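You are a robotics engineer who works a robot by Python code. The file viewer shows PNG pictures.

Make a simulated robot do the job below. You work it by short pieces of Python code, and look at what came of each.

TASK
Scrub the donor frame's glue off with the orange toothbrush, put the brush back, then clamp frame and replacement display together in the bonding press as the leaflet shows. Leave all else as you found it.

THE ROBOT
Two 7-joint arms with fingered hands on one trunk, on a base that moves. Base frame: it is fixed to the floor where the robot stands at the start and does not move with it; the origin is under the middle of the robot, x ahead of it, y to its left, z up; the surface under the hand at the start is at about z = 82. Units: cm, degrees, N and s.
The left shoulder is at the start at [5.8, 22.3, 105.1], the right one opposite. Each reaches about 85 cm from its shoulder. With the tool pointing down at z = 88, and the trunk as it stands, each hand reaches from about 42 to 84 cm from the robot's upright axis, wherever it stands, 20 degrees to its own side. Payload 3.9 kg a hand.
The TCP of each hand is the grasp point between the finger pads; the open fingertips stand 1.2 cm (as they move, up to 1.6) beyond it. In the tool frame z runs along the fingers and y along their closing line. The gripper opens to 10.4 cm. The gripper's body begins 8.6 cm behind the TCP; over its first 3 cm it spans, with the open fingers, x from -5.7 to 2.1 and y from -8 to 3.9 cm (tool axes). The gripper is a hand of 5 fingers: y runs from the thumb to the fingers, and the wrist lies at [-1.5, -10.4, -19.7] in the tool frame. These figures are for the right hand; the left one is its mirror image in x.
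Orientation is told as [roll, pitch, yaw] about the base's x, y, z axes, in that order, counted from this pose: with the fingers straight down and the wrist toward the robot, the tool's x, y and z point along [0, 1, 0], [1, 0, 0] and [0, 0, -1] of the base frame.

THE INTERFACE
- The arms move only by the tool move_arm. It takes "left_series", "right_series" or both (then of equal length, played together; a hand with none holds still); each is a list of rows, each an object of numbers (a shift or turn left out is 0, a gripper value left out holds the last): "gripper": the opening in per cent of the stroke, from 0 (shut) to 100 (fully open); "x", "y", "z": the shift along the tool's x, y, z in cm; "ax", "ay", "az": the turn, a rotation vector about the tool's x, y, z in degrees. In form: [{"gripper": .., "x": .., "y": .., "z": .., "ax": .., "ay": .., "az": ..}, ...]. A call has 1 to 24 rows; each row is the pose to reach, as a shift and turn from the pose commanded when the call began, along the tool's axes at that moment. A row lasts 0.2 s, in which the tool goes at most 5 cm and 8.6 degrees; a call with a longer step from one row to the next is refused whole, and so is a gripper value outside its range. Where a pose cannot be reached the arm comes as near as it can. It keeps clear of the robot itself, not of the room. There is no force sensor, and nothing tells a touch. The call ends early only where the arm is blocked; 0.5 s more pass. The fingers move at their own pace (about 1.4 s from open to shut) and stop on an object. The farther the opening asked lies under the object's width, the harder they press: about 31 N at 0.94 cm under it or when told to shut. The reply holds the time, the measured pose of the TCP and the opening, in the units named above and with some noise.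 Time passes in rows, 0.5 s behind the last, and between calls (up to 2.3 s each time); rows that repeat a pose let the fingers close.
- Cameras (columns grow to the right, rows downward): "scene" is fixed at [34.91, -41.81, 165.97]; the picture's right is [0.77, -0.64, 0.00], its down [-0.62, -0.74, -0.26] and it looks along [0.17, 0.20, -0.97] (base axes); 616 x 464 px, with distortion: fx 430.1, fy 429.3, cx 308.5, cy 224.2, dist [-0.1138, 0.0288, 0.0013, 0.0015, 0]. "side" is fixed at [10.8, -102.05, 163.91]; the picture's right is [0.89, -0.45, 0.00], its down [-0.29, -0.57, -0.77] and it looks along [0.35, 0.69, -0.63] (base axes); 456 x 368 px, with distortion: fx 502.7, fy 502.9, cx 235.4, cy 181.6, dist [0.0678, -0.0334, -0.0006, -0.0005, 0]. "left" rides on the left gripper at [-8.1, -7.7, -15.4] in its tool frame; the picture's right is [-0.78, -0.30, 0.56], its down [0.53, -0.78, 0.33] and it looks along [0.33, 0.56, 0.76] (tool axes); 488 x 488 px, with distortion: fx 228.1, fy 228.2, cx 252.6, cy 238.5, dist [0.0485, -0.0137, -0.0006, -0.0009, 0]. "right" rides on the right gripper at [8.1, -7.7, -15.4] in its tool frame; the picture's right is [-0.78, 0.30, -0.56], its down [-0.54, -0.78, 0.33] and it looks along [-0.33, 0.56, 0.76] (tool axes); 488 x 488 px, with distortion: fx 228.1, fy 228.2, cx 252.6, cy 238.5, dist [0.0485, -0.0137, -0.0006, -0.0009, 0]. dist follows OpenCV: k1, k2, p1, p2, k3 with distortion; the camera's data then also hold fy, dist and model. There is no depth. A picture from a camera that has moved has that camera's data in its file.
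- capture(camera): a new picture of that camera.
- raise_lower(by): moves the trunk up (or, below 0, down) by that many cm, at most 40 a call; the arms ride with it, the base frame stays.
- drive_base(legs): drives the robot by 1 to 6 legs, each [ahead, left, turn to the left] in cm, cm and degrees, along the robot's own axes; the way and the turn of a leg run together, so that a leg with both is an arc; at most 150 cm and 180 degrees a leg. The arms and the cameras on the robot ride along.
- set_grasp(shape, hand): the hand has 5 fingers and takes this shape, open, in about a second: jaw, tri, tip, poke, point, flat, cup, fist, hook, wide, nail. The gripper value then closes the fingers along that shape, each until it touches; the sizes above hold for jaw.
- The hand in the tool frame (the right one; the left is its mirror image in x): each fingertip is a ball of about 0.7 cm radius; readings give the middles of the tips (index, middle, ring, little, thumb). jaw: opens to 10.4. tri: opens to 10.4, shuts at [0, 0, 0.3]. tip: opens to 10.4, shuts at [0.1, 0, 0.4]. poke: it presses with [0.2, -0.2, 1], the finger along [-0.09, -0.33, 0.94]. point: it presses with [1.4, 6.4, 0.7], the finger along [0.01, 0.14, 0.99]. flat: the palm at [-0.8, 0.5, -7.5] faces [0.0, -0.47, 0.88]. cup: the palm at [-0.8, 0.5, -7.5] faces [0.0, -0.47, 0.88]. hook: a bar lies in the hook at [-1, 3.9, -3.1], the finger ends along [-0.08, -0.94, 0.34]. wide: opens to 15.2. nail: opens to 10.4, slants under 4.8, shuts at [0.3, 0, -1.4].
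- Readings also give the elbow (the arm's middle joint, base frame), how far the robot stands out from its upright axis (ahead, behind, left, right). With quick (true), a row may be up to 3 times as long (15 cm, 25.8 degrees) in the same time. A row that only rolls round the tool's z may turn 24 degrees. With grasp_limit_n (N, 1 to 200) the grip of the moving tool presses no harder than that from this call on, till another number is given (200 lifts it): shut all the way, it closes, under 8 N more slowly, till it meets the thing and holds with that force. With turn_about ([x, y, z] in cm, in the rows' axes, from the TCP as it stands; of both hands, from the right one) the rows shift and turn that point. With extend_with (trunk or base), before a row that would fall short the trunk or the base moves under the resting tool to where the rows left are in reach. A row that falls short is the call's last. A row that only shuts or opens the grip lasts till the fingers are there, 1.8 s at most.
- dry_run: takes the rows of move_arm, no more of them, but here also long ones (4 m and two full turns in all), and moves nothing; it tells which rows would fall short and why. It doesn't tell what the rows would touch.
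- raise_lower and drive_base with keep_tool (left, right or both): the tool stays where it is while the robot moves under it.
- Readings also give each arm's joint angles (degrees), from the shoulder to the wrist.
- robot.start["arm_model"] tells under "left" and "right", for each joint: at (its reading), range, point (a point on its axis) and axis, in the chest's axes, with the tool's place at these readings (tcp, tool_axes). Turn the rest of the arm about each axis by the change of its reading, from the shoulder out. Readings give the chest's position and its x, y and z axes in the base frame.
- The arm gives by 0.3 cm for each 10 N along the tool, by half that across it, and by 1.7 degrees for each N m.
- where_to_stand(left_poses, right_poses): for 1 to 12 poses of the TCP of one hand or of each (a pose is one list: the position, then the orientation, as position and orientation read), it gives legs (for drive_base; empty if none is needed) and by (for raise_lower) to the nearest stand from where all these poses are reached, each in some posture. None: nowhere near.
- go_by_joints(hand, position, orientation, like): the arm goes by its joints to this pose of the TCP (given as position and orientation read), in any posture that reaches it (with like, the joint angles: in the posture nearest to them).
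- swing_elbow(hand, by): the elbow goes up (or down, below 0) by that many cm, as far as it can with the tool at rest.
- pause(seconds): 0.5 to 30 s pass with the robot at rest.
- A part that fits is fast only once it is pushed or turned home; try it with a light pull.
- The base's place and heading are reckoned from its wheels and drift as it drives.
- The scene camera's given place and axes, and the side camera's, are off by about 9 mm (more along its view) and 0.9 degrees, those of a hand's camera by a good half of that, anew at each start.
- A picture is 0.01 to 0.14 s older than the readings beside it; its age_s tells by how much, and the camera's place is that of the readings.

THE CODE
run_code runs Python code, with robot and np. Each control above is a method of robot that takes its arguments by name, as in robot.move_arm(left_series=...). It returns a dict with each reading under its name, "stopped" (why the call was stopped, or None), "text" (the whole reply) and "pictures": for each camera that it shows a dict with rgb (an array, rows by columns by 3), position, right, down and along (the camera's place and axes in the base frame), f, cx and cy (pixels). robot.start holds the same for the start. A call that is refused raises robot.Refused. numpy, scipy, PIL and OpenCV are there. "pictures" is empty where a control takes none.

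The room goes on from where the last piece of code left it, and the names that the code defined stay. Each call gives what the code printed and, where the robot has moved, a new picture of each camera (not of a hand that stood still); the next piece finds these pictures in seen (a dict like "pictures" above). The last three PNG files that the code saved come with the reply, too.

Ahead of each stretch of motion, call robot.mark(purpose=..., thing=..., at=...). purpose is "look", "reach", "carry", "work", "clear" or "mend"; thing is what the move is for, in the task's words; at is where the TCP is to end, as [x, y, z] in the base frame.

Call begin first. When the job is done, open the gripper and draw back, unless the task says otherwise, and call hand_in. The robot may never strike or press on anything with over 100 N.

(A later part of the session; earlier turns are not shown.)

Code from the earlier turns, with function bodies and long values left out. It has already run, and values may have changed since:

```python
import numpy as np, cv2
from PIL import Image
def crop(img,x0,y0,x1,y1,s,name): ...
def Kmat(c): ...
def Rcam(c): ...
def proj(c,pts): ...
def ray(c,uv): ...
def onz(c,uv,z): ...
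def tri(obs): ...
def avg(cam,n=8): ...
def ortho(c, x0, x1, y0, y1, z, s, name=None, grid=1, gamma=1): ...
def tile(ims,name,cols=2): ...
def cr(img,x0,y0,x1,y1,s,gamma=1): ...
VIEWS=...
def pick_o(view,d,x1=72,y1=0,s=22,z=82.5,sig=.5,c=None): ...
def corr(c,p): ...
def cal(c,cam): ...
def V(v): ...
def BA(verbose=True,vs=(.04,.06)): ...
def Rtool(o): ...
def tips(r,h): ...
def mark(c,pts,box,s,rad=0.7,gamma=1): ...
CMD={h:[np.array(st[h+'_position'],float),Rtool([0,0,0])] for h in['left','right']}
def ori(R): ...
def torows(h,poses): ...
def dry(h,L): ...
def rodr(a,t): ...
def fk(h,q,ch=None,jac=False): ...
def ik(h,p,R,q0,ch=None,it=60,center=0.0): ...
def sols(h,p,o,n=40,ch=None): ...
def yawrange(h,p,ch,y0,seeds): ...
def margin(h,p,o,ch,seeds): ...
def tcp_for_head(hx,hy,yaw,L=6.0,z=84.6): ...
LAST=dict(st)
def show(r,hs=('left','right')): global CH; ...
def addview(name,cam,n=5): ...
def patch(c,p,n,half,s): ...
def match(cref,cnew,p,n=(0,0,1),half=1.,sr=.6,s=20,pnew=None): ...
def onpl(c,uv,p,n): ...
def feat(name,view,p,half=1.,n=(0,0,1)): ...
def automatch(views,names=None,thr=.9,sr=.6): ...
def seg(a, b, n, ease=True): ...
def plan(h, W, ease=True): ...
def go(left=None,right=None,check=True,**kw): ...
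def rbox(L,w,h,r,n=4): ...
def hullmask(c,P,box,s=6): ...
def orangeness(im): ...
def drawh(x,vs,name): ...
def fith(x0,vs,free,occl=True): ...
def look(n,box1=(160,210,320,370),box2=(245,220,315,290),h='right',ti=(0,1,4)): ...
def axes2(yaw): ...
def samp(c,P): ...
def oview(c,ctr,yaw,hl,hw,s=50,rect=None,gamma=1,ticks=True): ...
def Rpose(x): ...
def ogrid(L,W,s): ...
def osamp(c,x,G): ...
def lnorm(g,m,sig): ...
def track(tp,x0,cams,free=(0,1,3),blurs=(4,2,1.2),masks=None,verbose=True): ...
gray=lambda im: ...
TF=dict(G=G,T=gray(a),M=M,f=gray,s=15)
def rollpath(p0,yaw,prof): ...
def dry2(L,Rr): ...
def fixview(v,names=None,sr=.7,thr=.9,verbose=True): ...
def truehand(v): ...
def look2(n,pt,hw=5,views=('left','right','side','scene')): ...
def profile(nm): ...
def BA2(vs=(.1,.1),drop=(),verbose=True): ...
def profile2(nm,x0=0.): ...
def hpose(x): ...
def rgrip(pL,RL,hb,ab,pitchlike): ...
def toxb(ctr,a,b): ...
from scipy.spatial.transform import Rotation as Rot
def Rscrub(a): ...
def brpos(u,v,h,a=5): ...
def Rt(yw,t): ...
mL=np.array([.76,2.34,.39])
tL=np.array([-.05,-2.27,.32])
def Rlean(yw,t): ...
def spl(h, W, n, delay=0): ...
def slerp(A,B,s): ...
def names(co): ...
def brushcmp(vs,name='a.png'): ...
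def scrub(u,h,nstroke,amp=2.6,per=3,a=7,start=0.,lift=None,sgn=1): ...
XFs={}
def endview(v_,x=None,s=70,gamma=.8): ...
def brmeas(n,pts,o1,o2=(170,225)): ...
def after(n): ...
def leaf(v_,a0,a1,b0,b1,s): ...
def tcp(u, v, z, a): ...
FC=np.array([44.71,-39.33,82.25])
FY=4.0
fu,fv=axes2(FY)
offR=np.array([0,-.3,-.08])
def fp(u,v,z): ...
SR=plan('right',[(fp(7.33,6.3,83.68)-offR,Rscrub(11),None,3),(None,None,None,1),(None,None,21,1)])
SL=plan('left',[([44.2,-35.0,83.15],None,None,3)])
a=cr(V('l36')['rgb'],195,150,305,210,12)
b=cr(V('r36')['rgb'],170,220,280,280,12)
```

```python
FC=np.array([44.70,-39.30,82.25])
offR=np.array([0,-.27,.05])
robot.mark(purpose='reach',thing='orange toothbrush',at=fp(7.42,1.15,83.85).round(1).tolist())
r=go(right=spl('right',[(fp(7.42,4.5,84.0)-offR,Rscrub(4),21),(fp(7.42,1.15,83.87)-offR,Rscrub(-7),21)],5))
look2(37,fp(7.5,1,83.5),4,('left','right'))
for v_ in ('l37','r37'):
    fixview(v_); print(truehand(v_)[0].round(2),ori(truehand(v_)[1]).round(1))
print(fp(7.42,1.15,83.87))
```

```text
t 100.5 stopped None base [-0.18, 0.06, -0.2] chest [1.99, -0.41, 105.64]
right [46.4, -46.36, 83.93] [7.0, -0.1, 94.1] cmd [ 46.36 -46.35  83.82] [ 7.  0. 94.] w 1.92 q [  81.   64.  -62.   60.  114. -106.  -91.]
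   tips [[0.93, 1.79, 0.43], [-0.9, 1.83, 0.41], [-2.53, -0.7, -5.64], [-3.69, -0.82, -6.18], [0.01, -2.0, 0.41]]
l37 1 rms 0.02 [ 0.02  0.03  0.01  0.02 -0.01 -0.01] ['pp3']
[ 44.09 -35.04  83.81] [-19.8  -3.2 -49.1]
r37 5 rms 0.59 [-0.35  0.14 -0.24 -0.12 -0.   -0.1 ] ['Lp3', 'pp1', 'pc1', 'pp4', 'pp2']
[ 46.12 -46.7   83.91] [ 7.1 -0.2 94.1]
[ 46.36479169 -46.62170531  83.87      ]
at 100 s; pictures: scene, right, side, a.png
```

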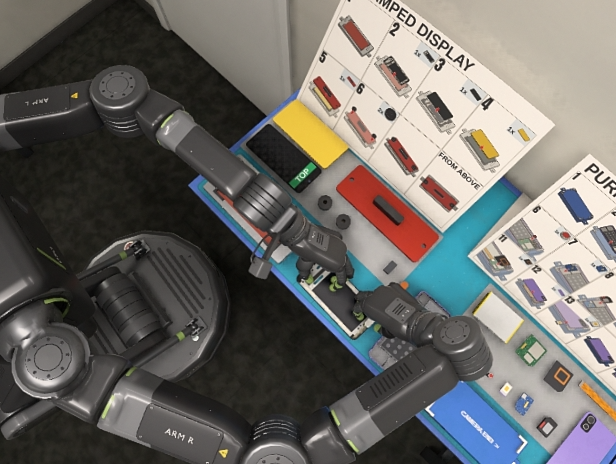

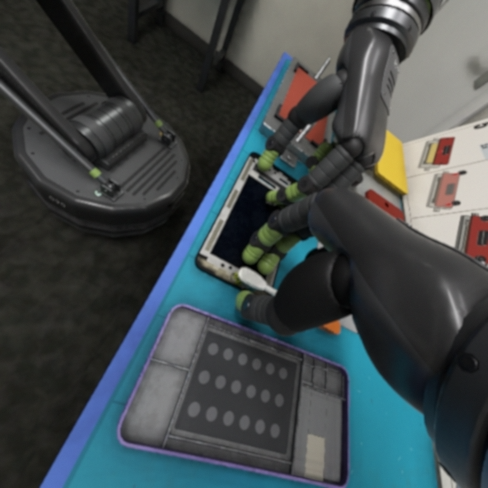

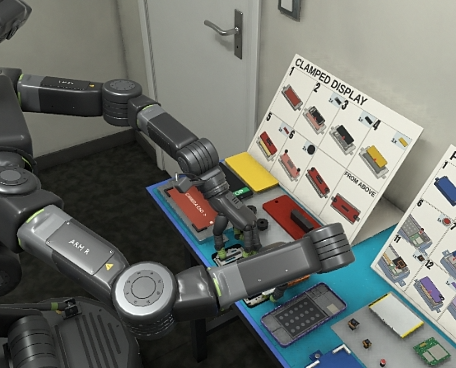

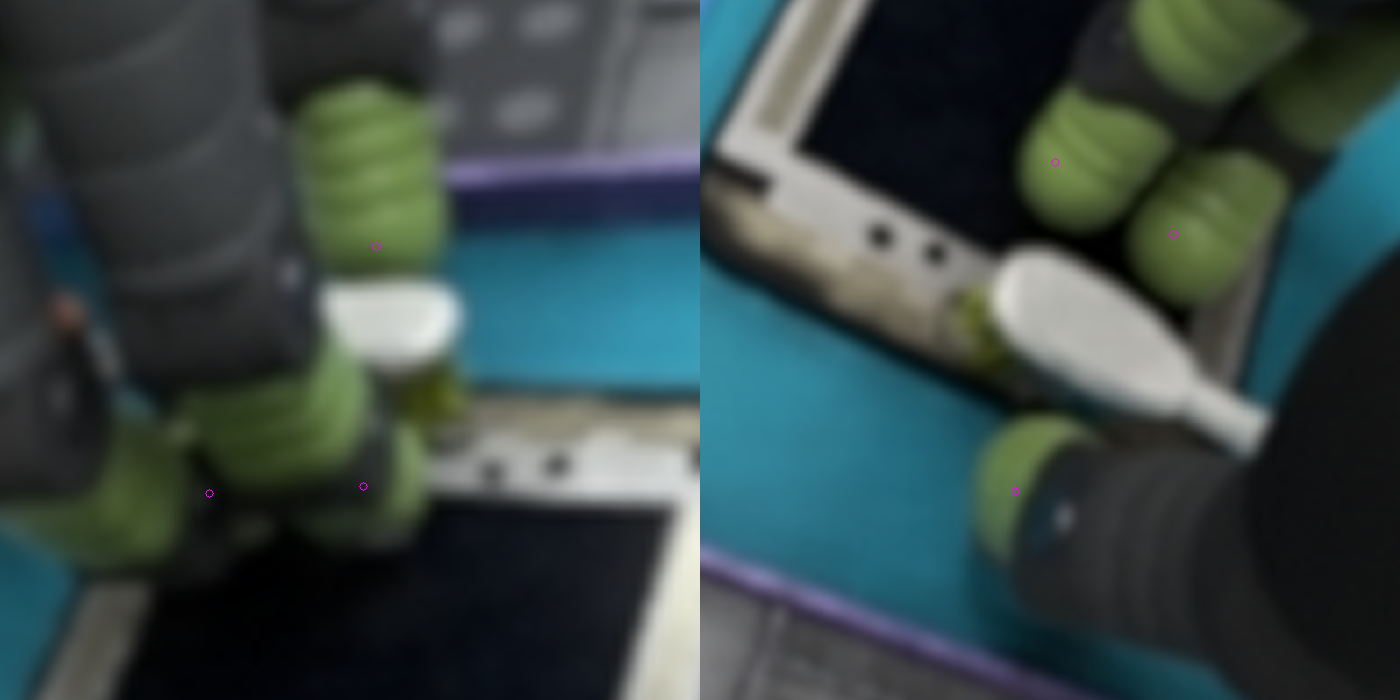

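```python
def px2(v_,pt,hw,uv):
    # pixel of a look2 tile (0..700) back to the picture (uncorrected camera, as look2 drew it)
    c=cal(VIEWS[v_]['c'],VIEWS[v_]['cam']); q=proj(c,pt); k=hw*c['f']/((pt-c['position'])@c['along']); return q-k+np.array(uv)*k/350
pR,RR=truehand('r37'); c=V('r37')
for nm,uv in (('tip',(302,272)),('junction',(492,398))):
    d=ray(c,px2('r37',fp(7.5,1,83.5),4,uv))@RR; o=(c['position']-pR)@RR
    print(nm,[(o+d*(z0-o[2])/d[2]).round(2) for z0 in (-.2,0,.2)])
p,e=tri([(V('l37'),px2('l37',fp(7.5,1,83.5),4,(462,315))),(V('r37'),px2('r37',fp(7.5,1,83.5),4,(302,272)))]); print((p-pR)@RR,e)
```

```text
tip [array([ 1.34, -0.15, -0.2 ]), array([ 1.25, -0.04,  0.  ]), array([1.16, 0.06, 0.2 ])]
junction [array([-1.44, -0.26, -0.2 ]), array([-1.57, -0.15,  0.  ]), array([-1.69, -0.05,  0.2 ])]
[ 1.25735174 -0.01618475  0.07311418] [array([-0.4, -0.1]), array([-0.4, -0.1])]
at 100 s; pictures: none, as the robot has not moved
```

```python
p_=CMD['right'][0]+.25*fv
r=go(right=plan('right',[(p_,None,None,1),(None,None,0,1),(None,None,0,1)]),grasp_limit_n=7)
look2(38,fp(7.5,1,83.5),4,('left','right'))
for v_ in ('l38','r38'):
    fixview(v_); print(truehand(v_)[0].round(2),ori(truehand(v_)[1]).round(1))
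```

```text
t 102.2 stopped None base [-0.18, 0.06, -0.2] chest [1.99, -0.43, 105.64]
right [46.62, -46.24, 83.94] [6.9, -0.1, 94.1] cmd [ 46.61 -46.33  83.82] [ 7.  0. 94.] w 0.73 q [  81.   64.  -62.   60.  114. -106.  -91.]
   tips [[0.88, 1.16, 0.43], [-0.92, 1.0, 0.42], [-2.52, -0.69, -6.19], [-3.58, -0.89, -6.68], [-0.05, -1.11, 0.3]]
l38 1 rms 0.03 [ 0.02  0.08  0.02  0.03 -0.   -0.01] ['pp3']
[ 44.01 -35.01  83.72] [-19.7  -3.3 -49.1]
r38 5 rms 0.61 [-0.27  0.13 -0.28 -0.09  0.03 -0.08] ['Lp3', 'pp1', 'pc1', 'pp4', 'pp2']
[ 46.39 -46.57  83.99] [ 7.  -0.2 94.1]
at 102 s; pictures: scene, right, side, a.png
```

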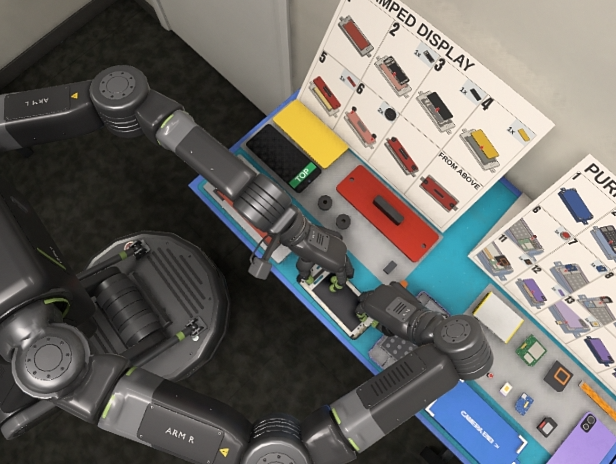

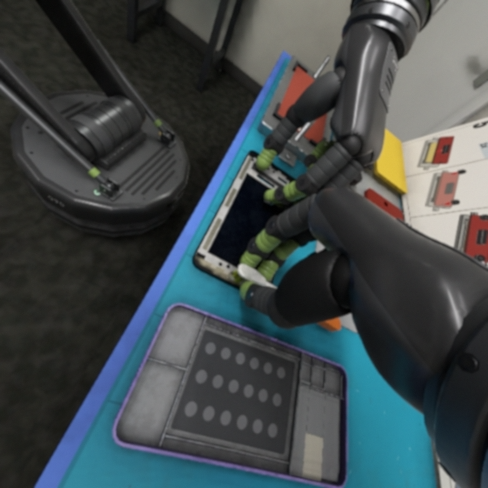

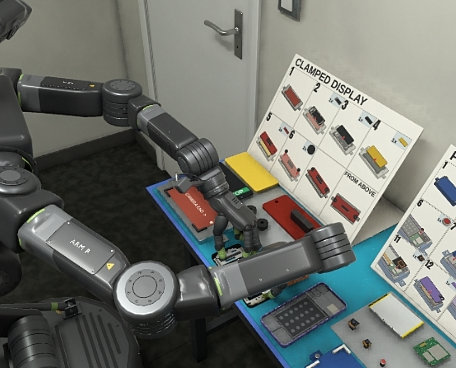

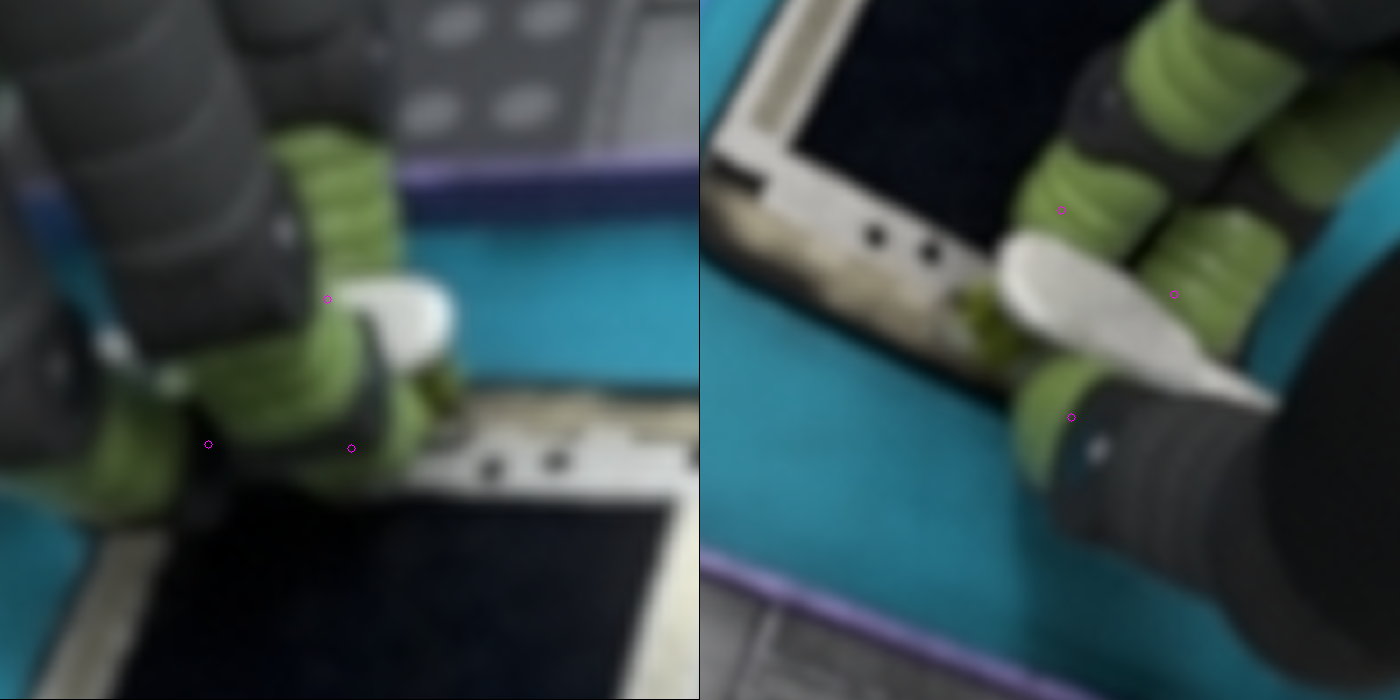

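```python
offR=np.array([-.22,-.25,0])
vs=[1.9,2.8]+[1.4,-1.2,-2.5,-1.2,1.4,2.8]*3
S=[(fp(7.55,v_,83.5 if i else 83.65)-offR,Rscrub(0 if i else -3),0.) for i,v_ in enumerate(vs)]
robot.mark(purpose='work',thing="donor frame's glue",at=S[-1][0].round(1).tolist())
r=go(right=S)
after(39)
```

```text
t 106.8 stopped None base [-0.18, 0.06, -0.2] chest [1.97, -0.31, 105.7]
right [48.26, -46.35, 83.67] [-0.1, -0.2, 94.1] cmd [ 48.24 -46.39  83.5 ] [ 0.  0. 94.] w 0.74 q [  80.   65.  -60.   61.  114. -101.  -95.]
   tips [[0.88, 1.16, 0.43], [-0.92, 1.0, 0.42], [-2.46, -0.4, -6.5], [-3.72, -0.59, -7.08], [-0.05, -1.11, 0.3]]
l39 1 rms 0.05 [-0.01 -0.16 -0.04 -0.06 -0.    0.02] ['pp3']
[ 44.13 -35.03  83.86] [-19.9  -3.  -49. ]
r39 5 rms 0.17 [-0.17  0.24 -0.29 -0.1  -0.03  0.06] ['Lp3', 'L5', 'pp1', 'pp4', 'pp2']
[ 48.18 -46.72  83.73] [-0.1 -0.3 94.2]
[ 45.05887111 -39.39023881  82.27         7.94343317   0.           0.        ]
at 107 s; pictures: scene, right, side, a.png, c.png, b.png
```

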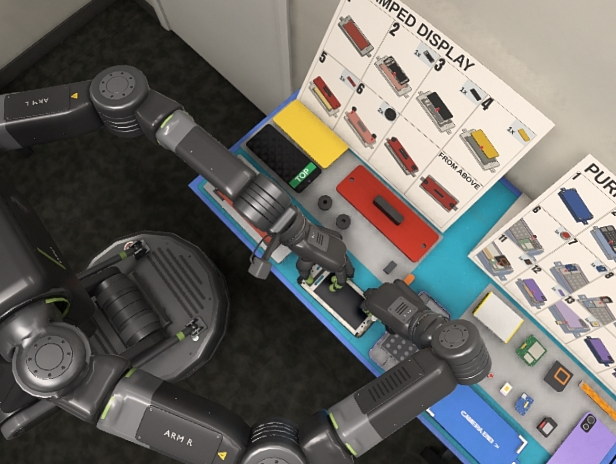

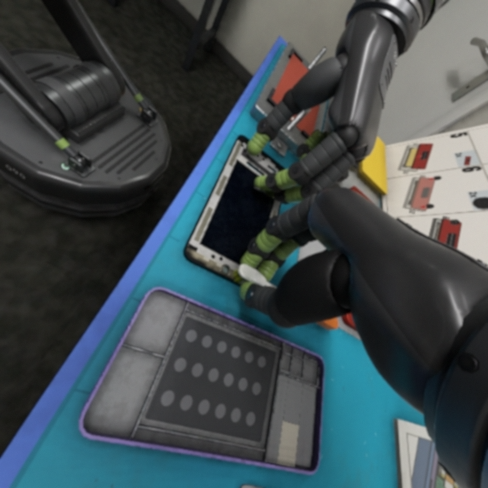

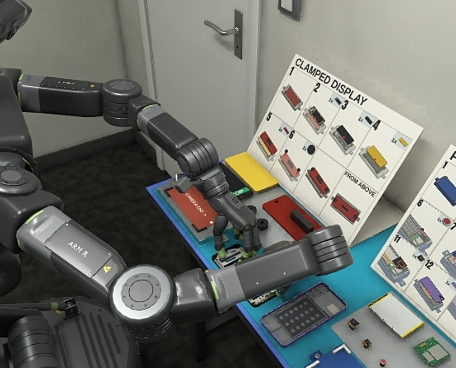

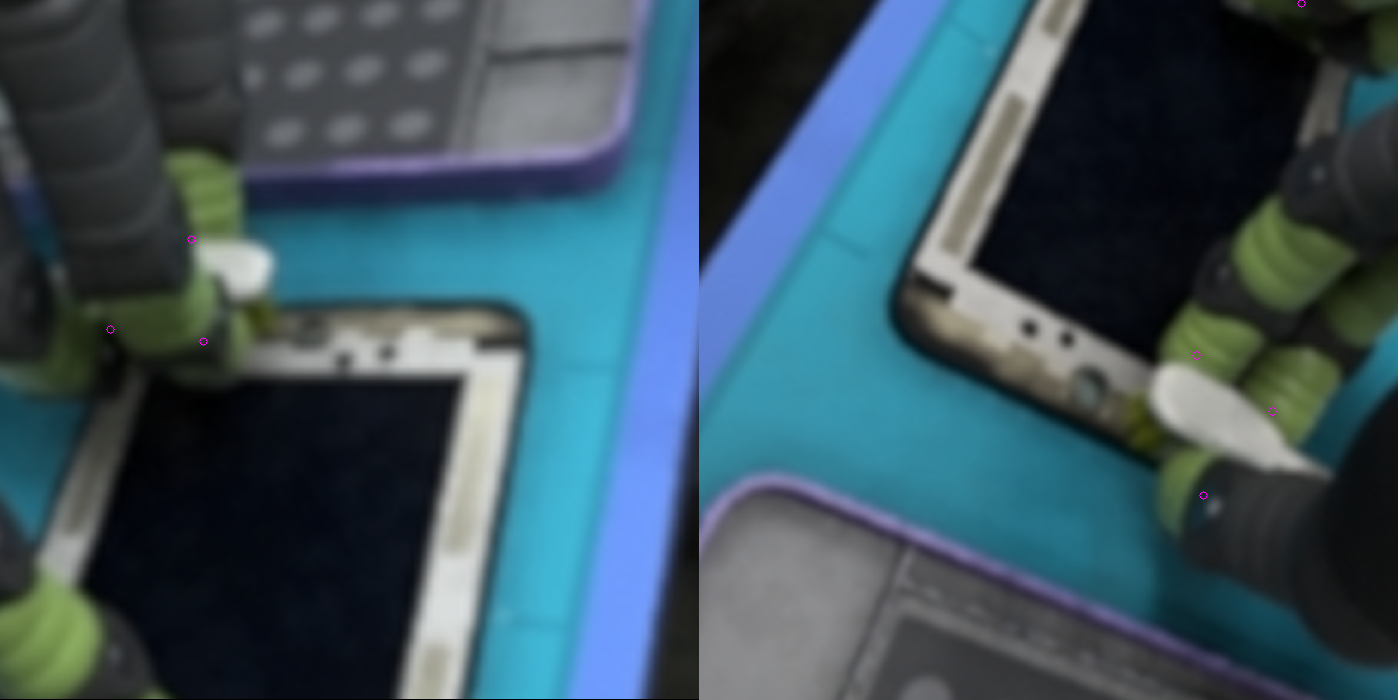

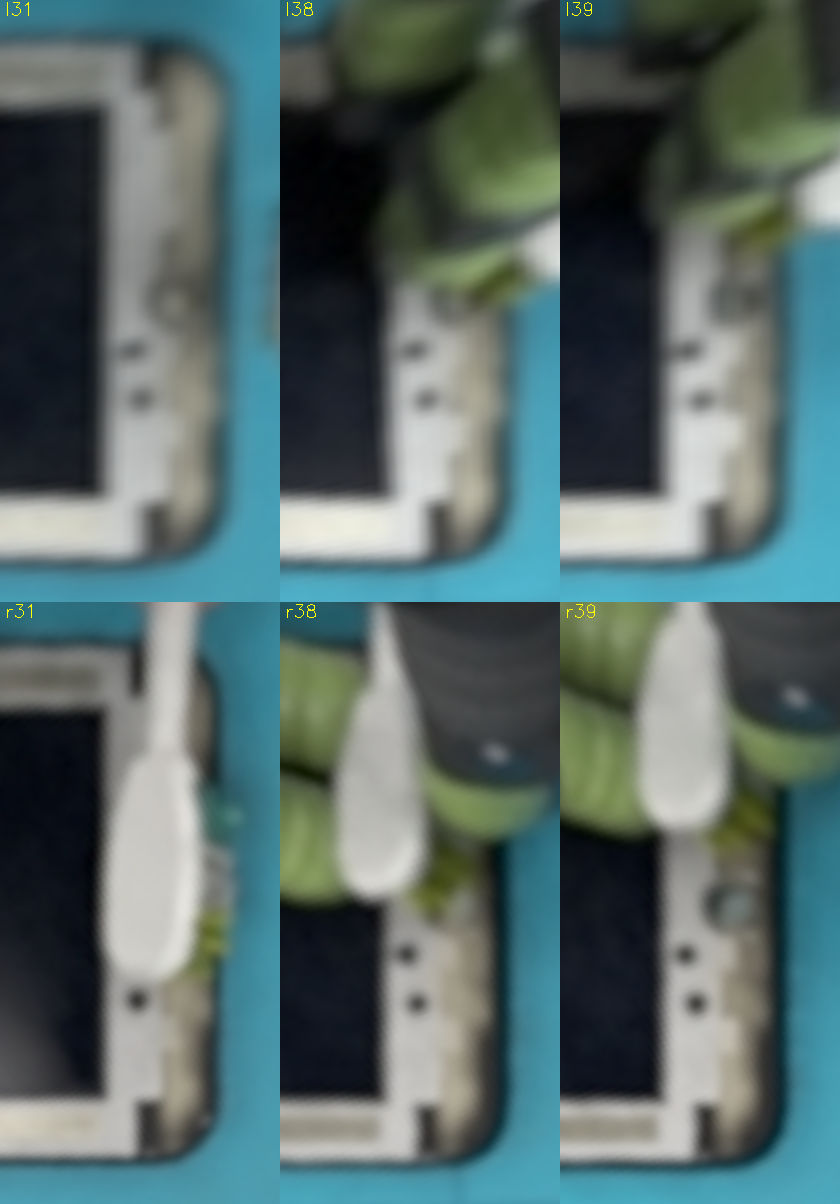

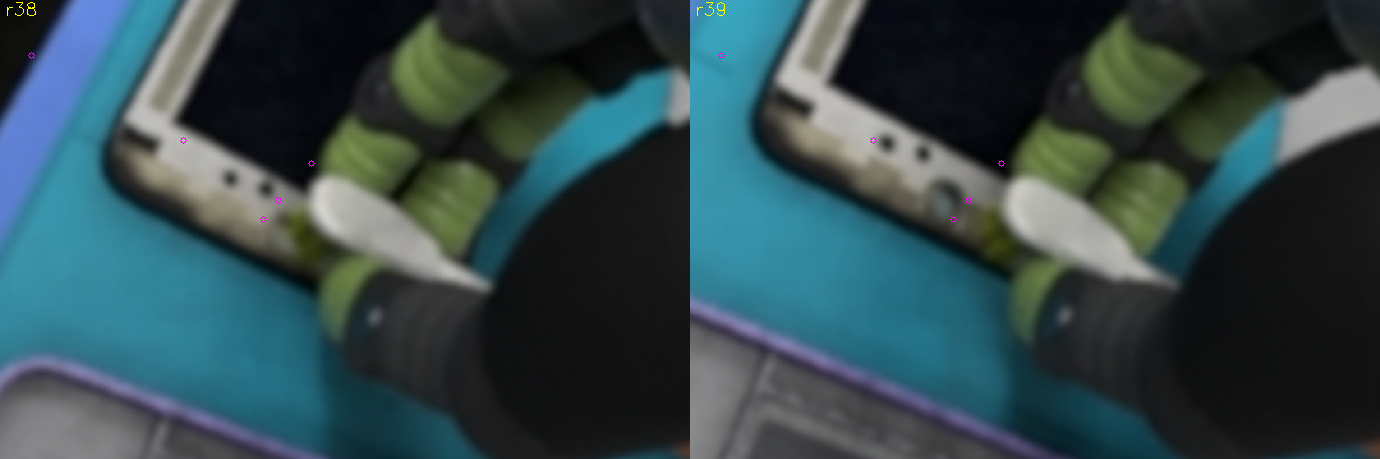

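```python
def prof(k,us=(7.55,7.65,7.75)):
    x_=XFs[k]; u,v=axes2(x_[3]); vv=np.arange(-3.2,3.3,.4)
    P=np.array([[x_[:3]+uu*u+b*v for b in vv] for uu in list(us)+[6.75]]); im,ok=samp(V(k),P)
    ref=np.median(im[-1][(vv<-1.7)&(vv>-2.9)].mean(-1)); s=im[:-1].mean(0)
    return (100*s.mean(-1)/ref).round().astype(int),(100*(s[:,0]-s[:,2])/ref).round().astype(int)
print(np.arange(-3.2,3.3,.4).round(1))
for k in ('r34','r35','r36','r38','r39','l34','l35','l36','l38','l39'):
    a,b=prof(k); print(k,a,b)
```

```text
[-3.2 -2.8 -2.4 -2.  -1.6 -1.2 -0.8 -0.4 -0.   0.4  0.8  1.2  1.6  2.   2.4  2.8  3.2]
r34 [32 64 57 62 73 70 69 70 64 67 70 66 40 21 29 29 22] [ 5 13 12 11 15 15 15 13  8 12 15 14 11 12  7  3  0]
r35 [31 64 56 61 71 67 68 69 58 66 67 65 60 60 50 25 19] [ 5 13 12 11 15 14 15 12  3 11 15 13 13 13 12 15 13]
r36 [32 66 59 64 70 67 64 62 45 25 20 21 18 16 21 26 24] [ 5 14 13 12 15 15 14 11  9 18  5 -2 -4 -4  5  7  6]
r38 [37 68 60 65 69 64 63 55 51 25 26 50 48 20 25 30 29] [ 6 13 13 11 14 14 13 10  6 15  6 17 14 -3 -2 -2 -1]
r39 [32 62 55 57 58 52 51 47 45 44 32 23 19 30 50 19 21] [ 6 13 11 10 12 11 10  7 -1  7 15 21  8  7 13  0 -1]
l34 [46 75 73 77 79 81 80 76 41 65 74 68 42 24 19 26 29] [ 4 11 11  9 11 13 11  9  5  9 12 10 10 13  7  2  0]
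l35 [46 75 73 75 77 76 73 71 38 66 68 69 67 65 55 21 17] [ 5 10 10  8 10 12 10  8  3  7 10  9  9  9  9 11 11]
l36 [48 77 73 75 77 75 70 63 37 22 21 22 21 14 28 35 29] [ 5 11 10  8  9 11  9  7 13 17  9  1 -1 -6  2  6  3]
l38 [59 86 81 89 84 79 79 65 39 61 28 23 33 31 25 19  6] [ 7 12 10  7  9 11  9  7  7 16  1  2  9  9  8  5  2]
l39 [49 72 71 75 69 61 65 58 32 42 31 41 27 37 30 24 24] [ 5 10 10  7  7  9  7  5  1  4 12 14  2  6  9  9  8]
at 107 s; pictures: none, as the robot has not moved
```

```python
FC=np.array([45.0,-39.36,82.25]); FY=7.5; fu,fv=axes2(FY)
# left: lower the thumb 0.22 about the middle fingertip
pL_,RL_=CMD['left']; dv=RL_@(tL-mL); ax=np.cross([0,0,1],dv); ax/=np.linalg.norm(ax); dR=Rot.from_rotvec(ax*.22/4.7).as_matrix()
m_=pL_+RL_@mL; RLn=dR@RL_; pLn=m_-RLn@mL+[0,0,.08]; print(pLn,(pLn+RLn@tL)-(pL_+RL_@tL))
Rs2=lambda: Rscrub(0)@Rot.from_euler('x',-4,degrees=True).as_matrix()
print((Rs2()@[0,1,0]).round(3))
def strokes(n,lo=-3.5,hi=3.6,u=7.6,z=83.42,per=4):
    vs=[(lo+hi)/2+(hi-lo)/2*np.cos(np.pi*i/per) for i in range(1,2*per*n+1)]
    return [(fp(u,v_,z)-offR,Rs2(),0.) for v_ in vs]
```

```text
[ 44.18368848 -34.98629623  83.11576186] [-0.00037465  0.00031475 -0.13909678]
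[-0.13   0.989  0.07 ]
at 107 s; pictures: none, as the robot has not moved
```

```python
S=strokes(3,u=7.65)
robot.mark(purpose='work',thing="donor frame's glue",at=S[-1][0].round(1).tolist())
r=go(left=[(pLn,RLn,30.)],right=S)
after(40)
for k in ('r39','r40','l39','l40'):
    a,b=prof(k); print(k,a,b)
```

```text
time_s: 113.6
left_position: [43.87, -35.07, 83.87]
left_orientation: [-19.4, -5.4, -49.1]
left_width: 3.03
left_shape: tri
left_fingertips: [[-0.83, 2.26, 0.34], [0.81, 2.37, 0.37], [2.54, -0.73, -5.49], [3.75, -0.83, -6.17], [0.03, -2.46, 0.23]]
left_joint angles: [92.0, -19.8, -88.5, 61.8, 70.8, -45.0, 42.7]
left_elbow: [35.38, 9.3, 101.18]
right_position: [47.07, -47.39, 83.51]
right_orientation: [2.8, -3.8, 99.8]
right_width: 0.54
right_shape: tri
right_fingertips: [[1.23, 1.61, 0.43], [-0.9, 0.99, 0.35], [-2.63, -0.39, -6.48], [-3.72, -0.59, -7.08], [0.05, -0.68, 0.24]]
right_joint angles: [80.4, 61.1, -59.4, 52.7, 113.4, -110.0, -101.6]
right_elbow: [22.45, -50.33, 100.53]
left joints allow a turn about the tool's z of: [40.0, -10.0]
right joints allow a turn about the tool's z of: [270.0, -60.0]
trunk travel left (down, up): [-17.6, 21.6]
robot x, y, heading: [0.37, -0.23, 0.1]
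stands out: [56.1, 42.4, 29.0, 63.8]
chest position: [1.75, -0.34, 105.66]
chest axes: [[0.9862, -0.0015, -0.1658], [0.002, 1.0, 0.0028], [0.1657, -0.0031, 0.9862]]
stopped in row 24 (right hand): the arm was blocked; the commanded pose is now the measured one
t 113.6 stopped stopped in row 24 (right hand): the arm was blocked; the commanded pose is now the measured one base [0.37, -0.23, 0.1] chest [1.75, -0.34, 105.66]
left [43.87, -35.07, 83.87] [-19.4, -5.4, -49.1] cmd [ 44.18 -34.99  83.12] [-19.4  -5.4 -49.1] w 3.03 q [ 92. -20. -88.  62.  71. -45.  43.]
   tips [[-0.83, 2.26, 0.34], [0.81, 2.37, 0.37], [2.54, -0.73, -5.49], [3.75, -0.83, -6.17], [0.03, -2.46, 0.23]]
right [47.07, -47.39, 83.51] [2.8, -3.8, 99.8] cmd [ 49.79 -46.22  83.42] [ 0.  -4.  97.5] w 0.54 q [  80.   61.  -59.   53.  113. -110. -102.]
   tips [[1.23, 1.61, 0.43], [-0.9, 0.99, 0.35], [-2.63, -0.39, -6.48], [-3.72, -0.59, -7.08], [0.05, -0.68, 0.24]]
l40 1 rms 0.02 [ 0.03  0.02 -0.    0.01 -0.01 -0.01] ['pp3']
[ 43.83 -35.07  83.85] [-19.4  -5.4 -49.1]
r40 4 rms 0.22 [-0.48  0.13 -0.25 -0.1  -0.15  0.02] ['Lp3', 'pp1', 'pp4', 'pp2']
[ 46.77 -47.78  83.42] [ 2.7 -3.9 99.8]
[ 46.51691414 -38.70681449  82.27        18.54774773   0.           0.        ]
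r39 [32 62 55 57 58 52 51 47 45 44 32 23 19 30 50 19 21] [ 6 13 11 10 12 11 10  6 -1  7 15 21  8  7 13  0 -1]
r40 [103  92  60  44  73 106 121 132 132 135 116  85  58  35  16  15  15] [-104  -78   -7   15    1   -1    3    5    1   -2    0    2    0   -5   -5   -3   -3]
l39 [49 72 71 75 69 61 65 58 32 42 31 41 27 37 30 24 24] [ 5 10 10  7  7  9  7  5  1  4 12 14  2  6  9  9  8]
l40 [118  97  69  47  72  40  39  55  59  76  62  67  38  34  46  69 128] [-13  -5  -7  -4   4  -4  -3   5   7   4  -9 -16 -11  -9  -8   0   7]
at 114 s; pictures: scene, right, side, a.png, c.png, b.png
```

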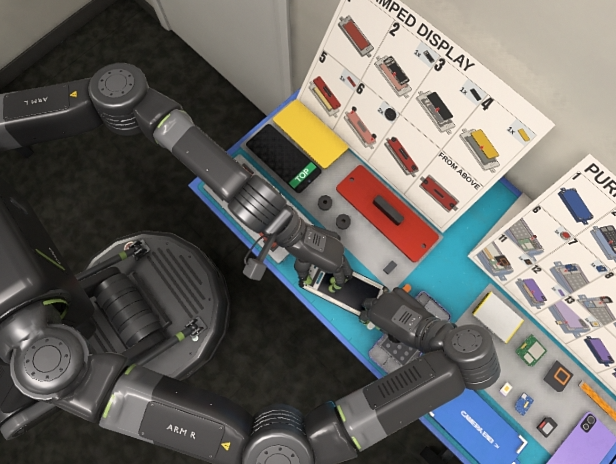

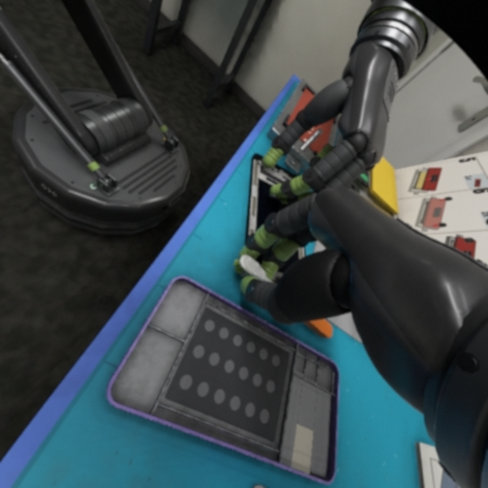

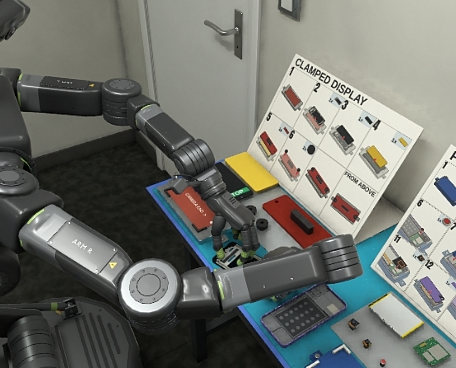

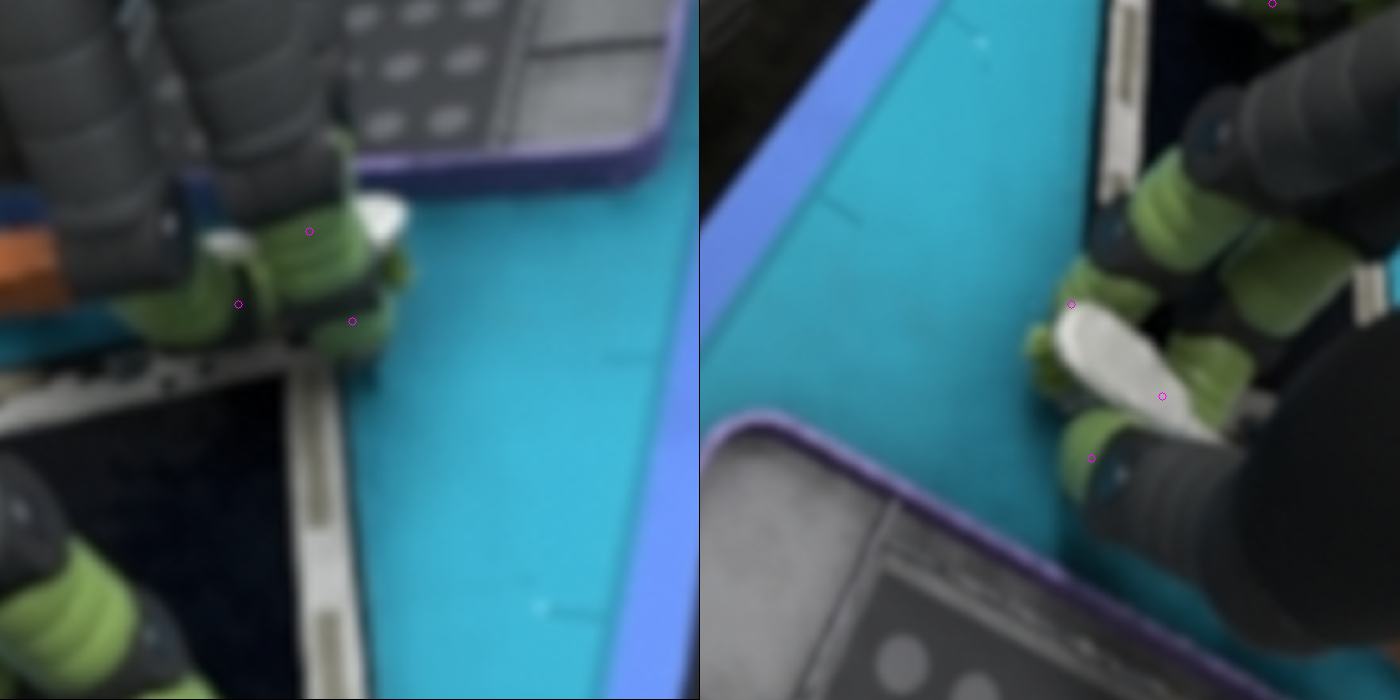

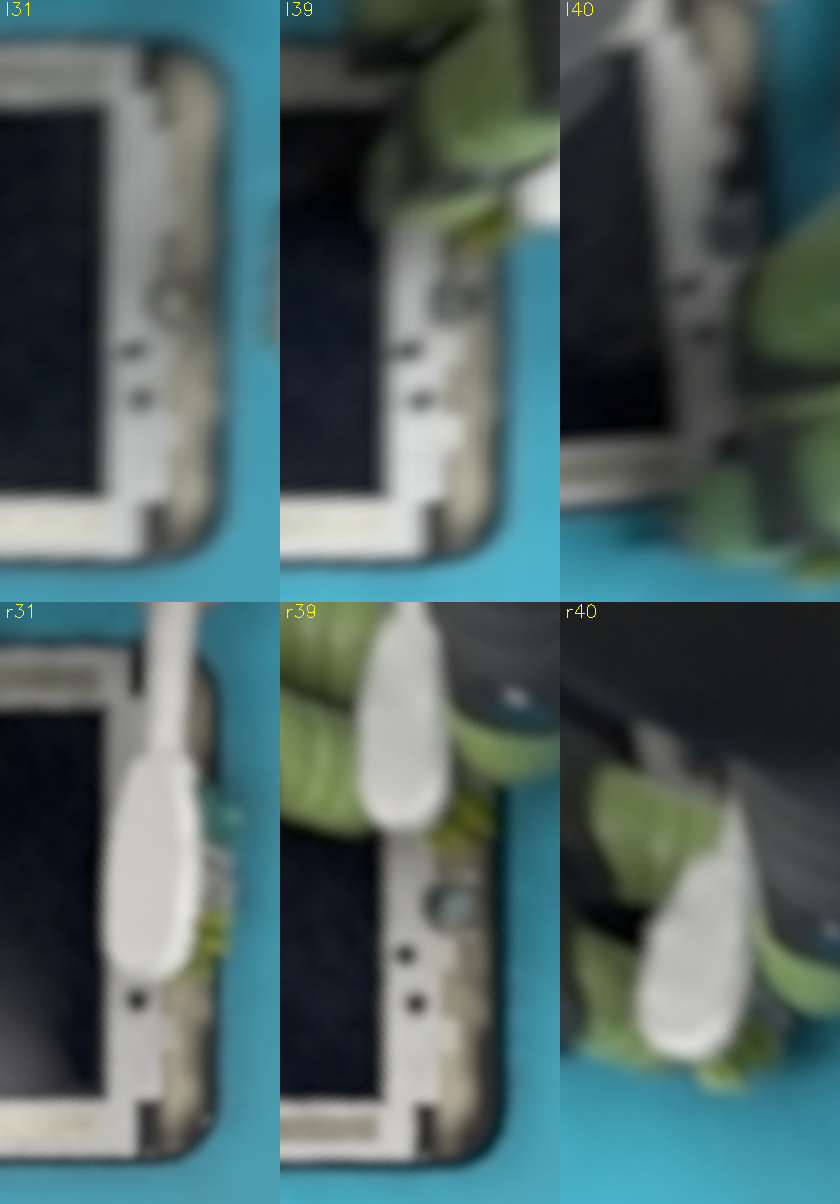

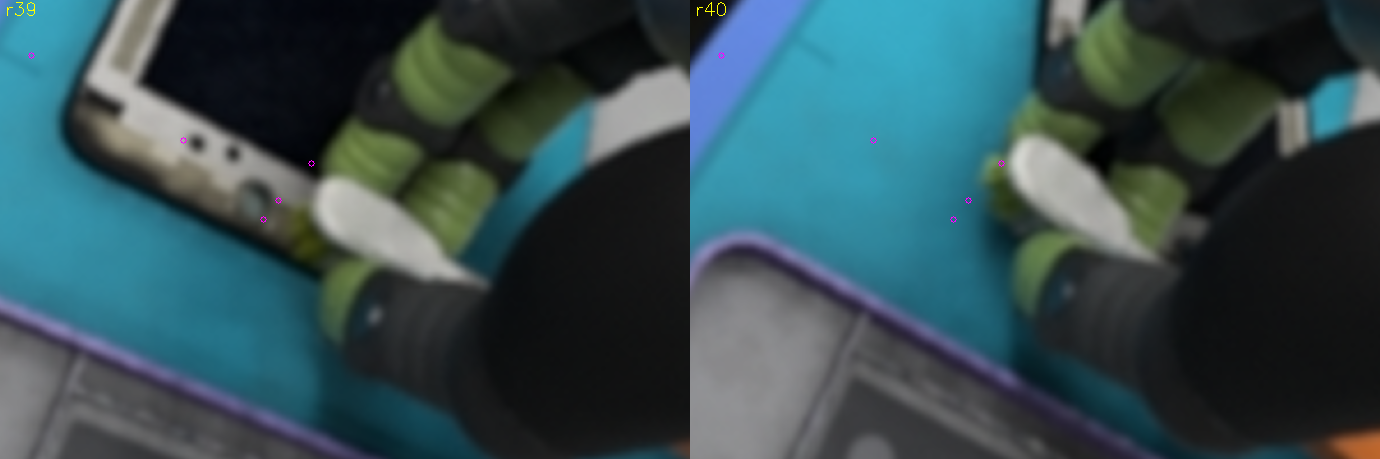

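```python
t=robot.dry_run(left_series=[{'x':0}],right_series=[{'x':0}]); print(t['text'])
print(tips(LAST,'left').round(2)); print(tips(LAST,'right').round(2))
for y0 in (24,28):
    xx=track(TF,[47,-38.7,82.27,y0,0,0],[V('l40')])
XFs['l40']=xx; XFs['last']=xx
Image.fromarray(cr(V('l40')['rgb'],140,120,360,400,4)).save('a.png')
Image.fromarray(cr(V('r40')['rgb'],200,130,360,350,5)).save('b.png')
```

```text
every row is in reach
left fingertips at the last pose, as now bent (base frame): [[44.7, -37.3, 83.8], [45.9, -36.4, 83.3], [46.4, -31.5, 88.0], [47.3, -30.5, 88.3], [42.2, -33.3, 83.2]]
right fingertips at the last pose, as now bent (base frame): [[45.7, -45.9, 83.1], [47.9, -46.2, 83.2], [50.1, -47.6, 89.8], [51.3, -47.7, 90.4], [47.2, -48.0, 83.2]]
[[ 44.67 -37.36  84.04]
 [ 45.94 -36.48  83.48]
 [ 46.32 -31.45  88.12]
 [ 47.27 -30.46  88.35]
 [ 42.24 -33.27  83.41]]
[[ 45.56 -46.    83.25]
 [ 47.77 -46.24  83.18]
 [ 50.11 -47.69  89.81]
 [ 51.25 -47.73  90.35]
 [ 47.12 -48.05  83.23]]
fit [ 46.74 -38.55  82.27  24.41   0.     0.  ] inlier [0.35]
fit [ 46.74 -38.55  82.27  24.41   0.     0.  ] inlier [0.35]
at 114 s; pictures: scene, side, a.png, b.png
```

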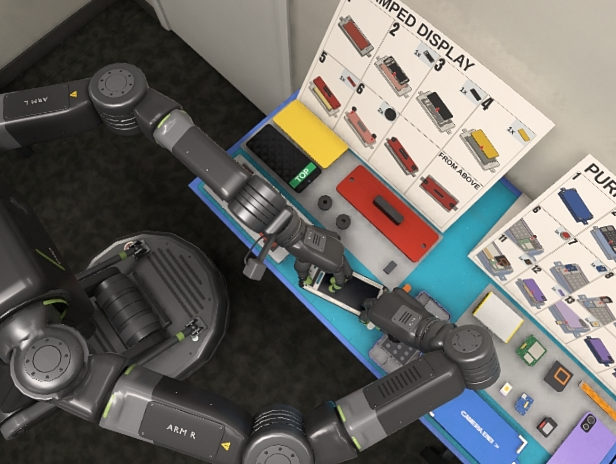

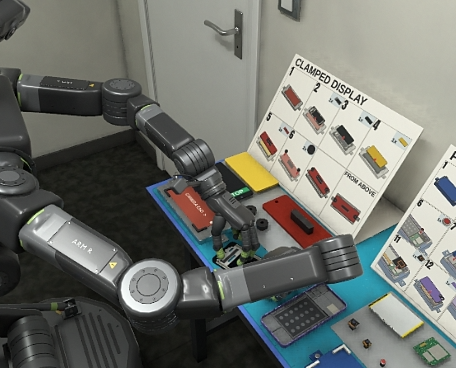

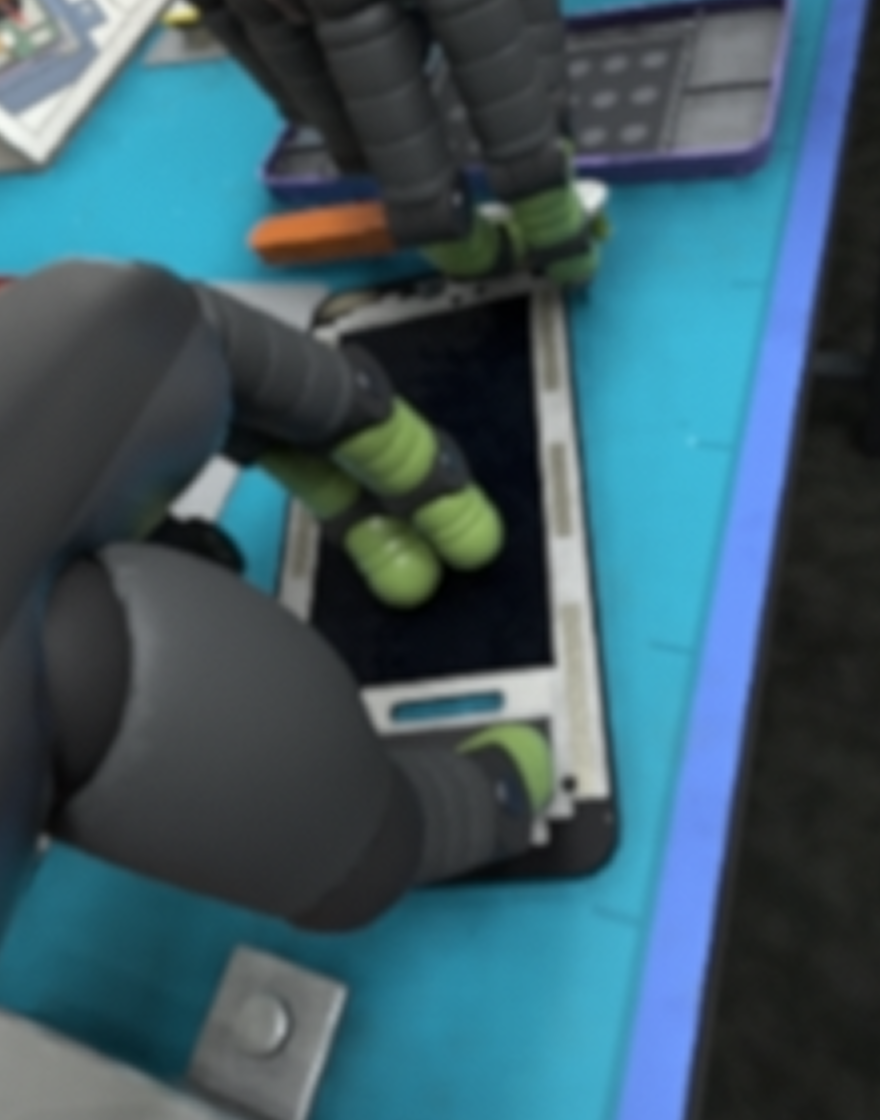

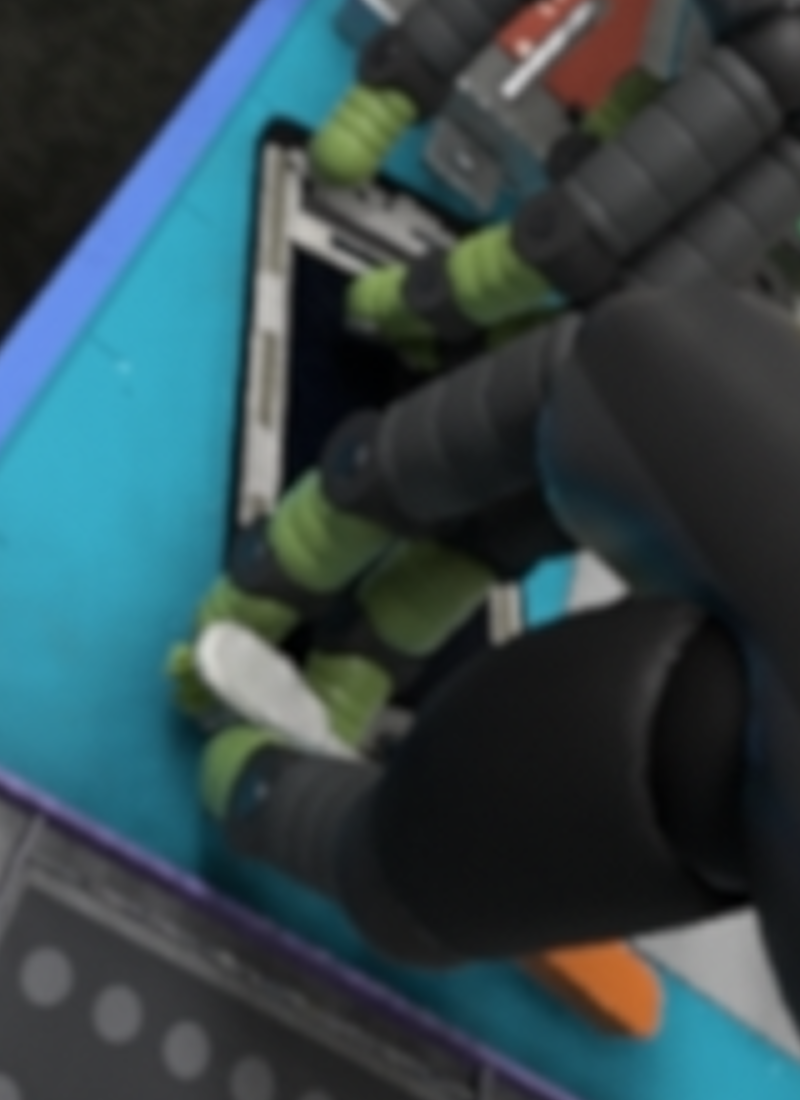

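```python
import re,json
def sync(h):
    def tp(row):
        t=robot.dry_run(**{h+'_series':[row]})['text']; m=re.search(h+r' fingertips at the last pose.*?: (\[\[.*?\]\])',t); return np.array(json.loads(m.group(1))).mean(0)
    c0=tp({'x':0}); A=np.array([(tp({k:8})-tp({k:-8}))/16 for k in 'xyz']).T
    U,_,Vt=np.linalg.svd(A); Rn=U@Vt; p=c0-Rn@np.array(LAST[h+'_fingertips']).mean(0)
    CMD[h]=[p,Rn]; print(h,'cmd',p.round(2),ori(Rn).round(2),np.abs(A-Rn).max().round(3))
sync('left'); sync('right')
```

```text
left cmd [ 43.88 -35.07  83.71] [-19.41  -5.43 -49.19] 0.001
right cmd [ 47.16 -47.32  83.48] [ 2.42 -3.69 99.17] 0.002
at 114 s; pictures: scene, side
```

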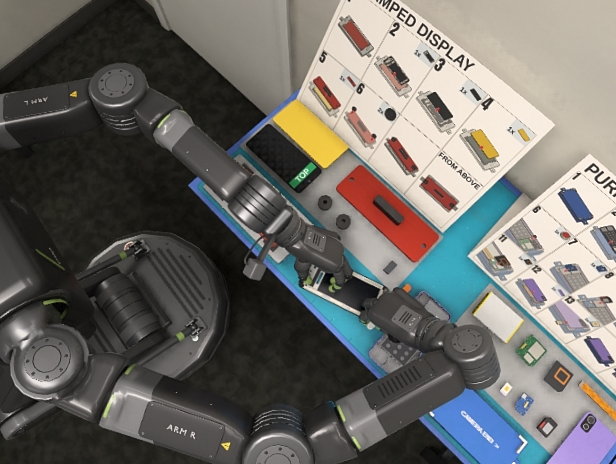

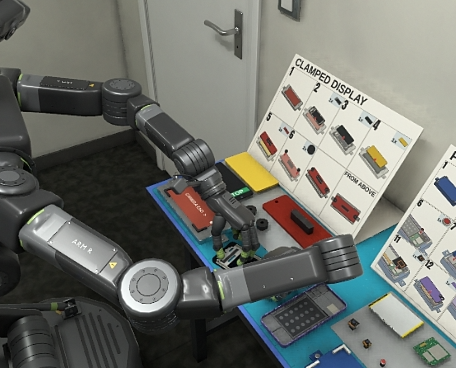

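```python
FC=np.array([46.74,-38.55,82.25]); FY=24.4; fu,fv=axes2(FY)
def Rb(yaw,roll,a=0): return Rtool([0,0,yaw+90])@Rot.from_euler('y',-a,degrees=True).as_matrix()@Rot.from_euler('x',-roll,degrees=True).as_matrix()
p0=CMD['right'][0]
robot.mark(purpose='mend',thing='orange toothbrush',at=(fp(7.7,2.4,84.6)-offR).round(1).tolist())
S=plan('right',[(p0+[-.7,-.1,.25],None,None,1),(p0+[-.8,0,1.3],Rb(10,5,1),None,2),(fp(7.7,2.4,84.6)-offR,Rb(16,8,1),None,4)])
r=go(right=S)
after(41)
```

```text
t 116.2 stopped None base [0.37, -0.24, 0.1] chest [1.86, -0.43, 105.49]
right [52.41, -44.4, 84.71] [-1.1, -7.8, 106.3] cmd [ 52.33 -44.32  84.6 ] [ -1.   -8.  106.1] w 0.52 q [  89.   48.  -64.   33.  112. -115. -113.]
   tips [[1.01, 1.26, 0.53], [-0.91, 0.88, 0.31], [-2.63, -0.39, -6.48], [-3.72, -0.59, -7.08], [-0.03, -0.69, 0.12]]
l41 3 rms 0.42 [ 0.02 -0.03  0.29 -0.08 -0.02 -0.17] ['pp1', 'pp2', 'pp3']
[ 44.14 -35.19  83.69] [-19.2  -5.4 -49.4]
r41 5 rms 0.38 [-0.2  -0.   -0.31  0.04 -0.04 -0.11] ['L6', 'L5', 'hR2', 'pp4', 'pp1']
[ 52.24 -44.71  84.8 ] [ -1.1  -7.8 106.2]
[ 46.83596346 -38.78135557  82.27        23.81101346   0.           0.        ]
at 116 s; pictures: scene, right, side, a.png, c.png, b.png
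```

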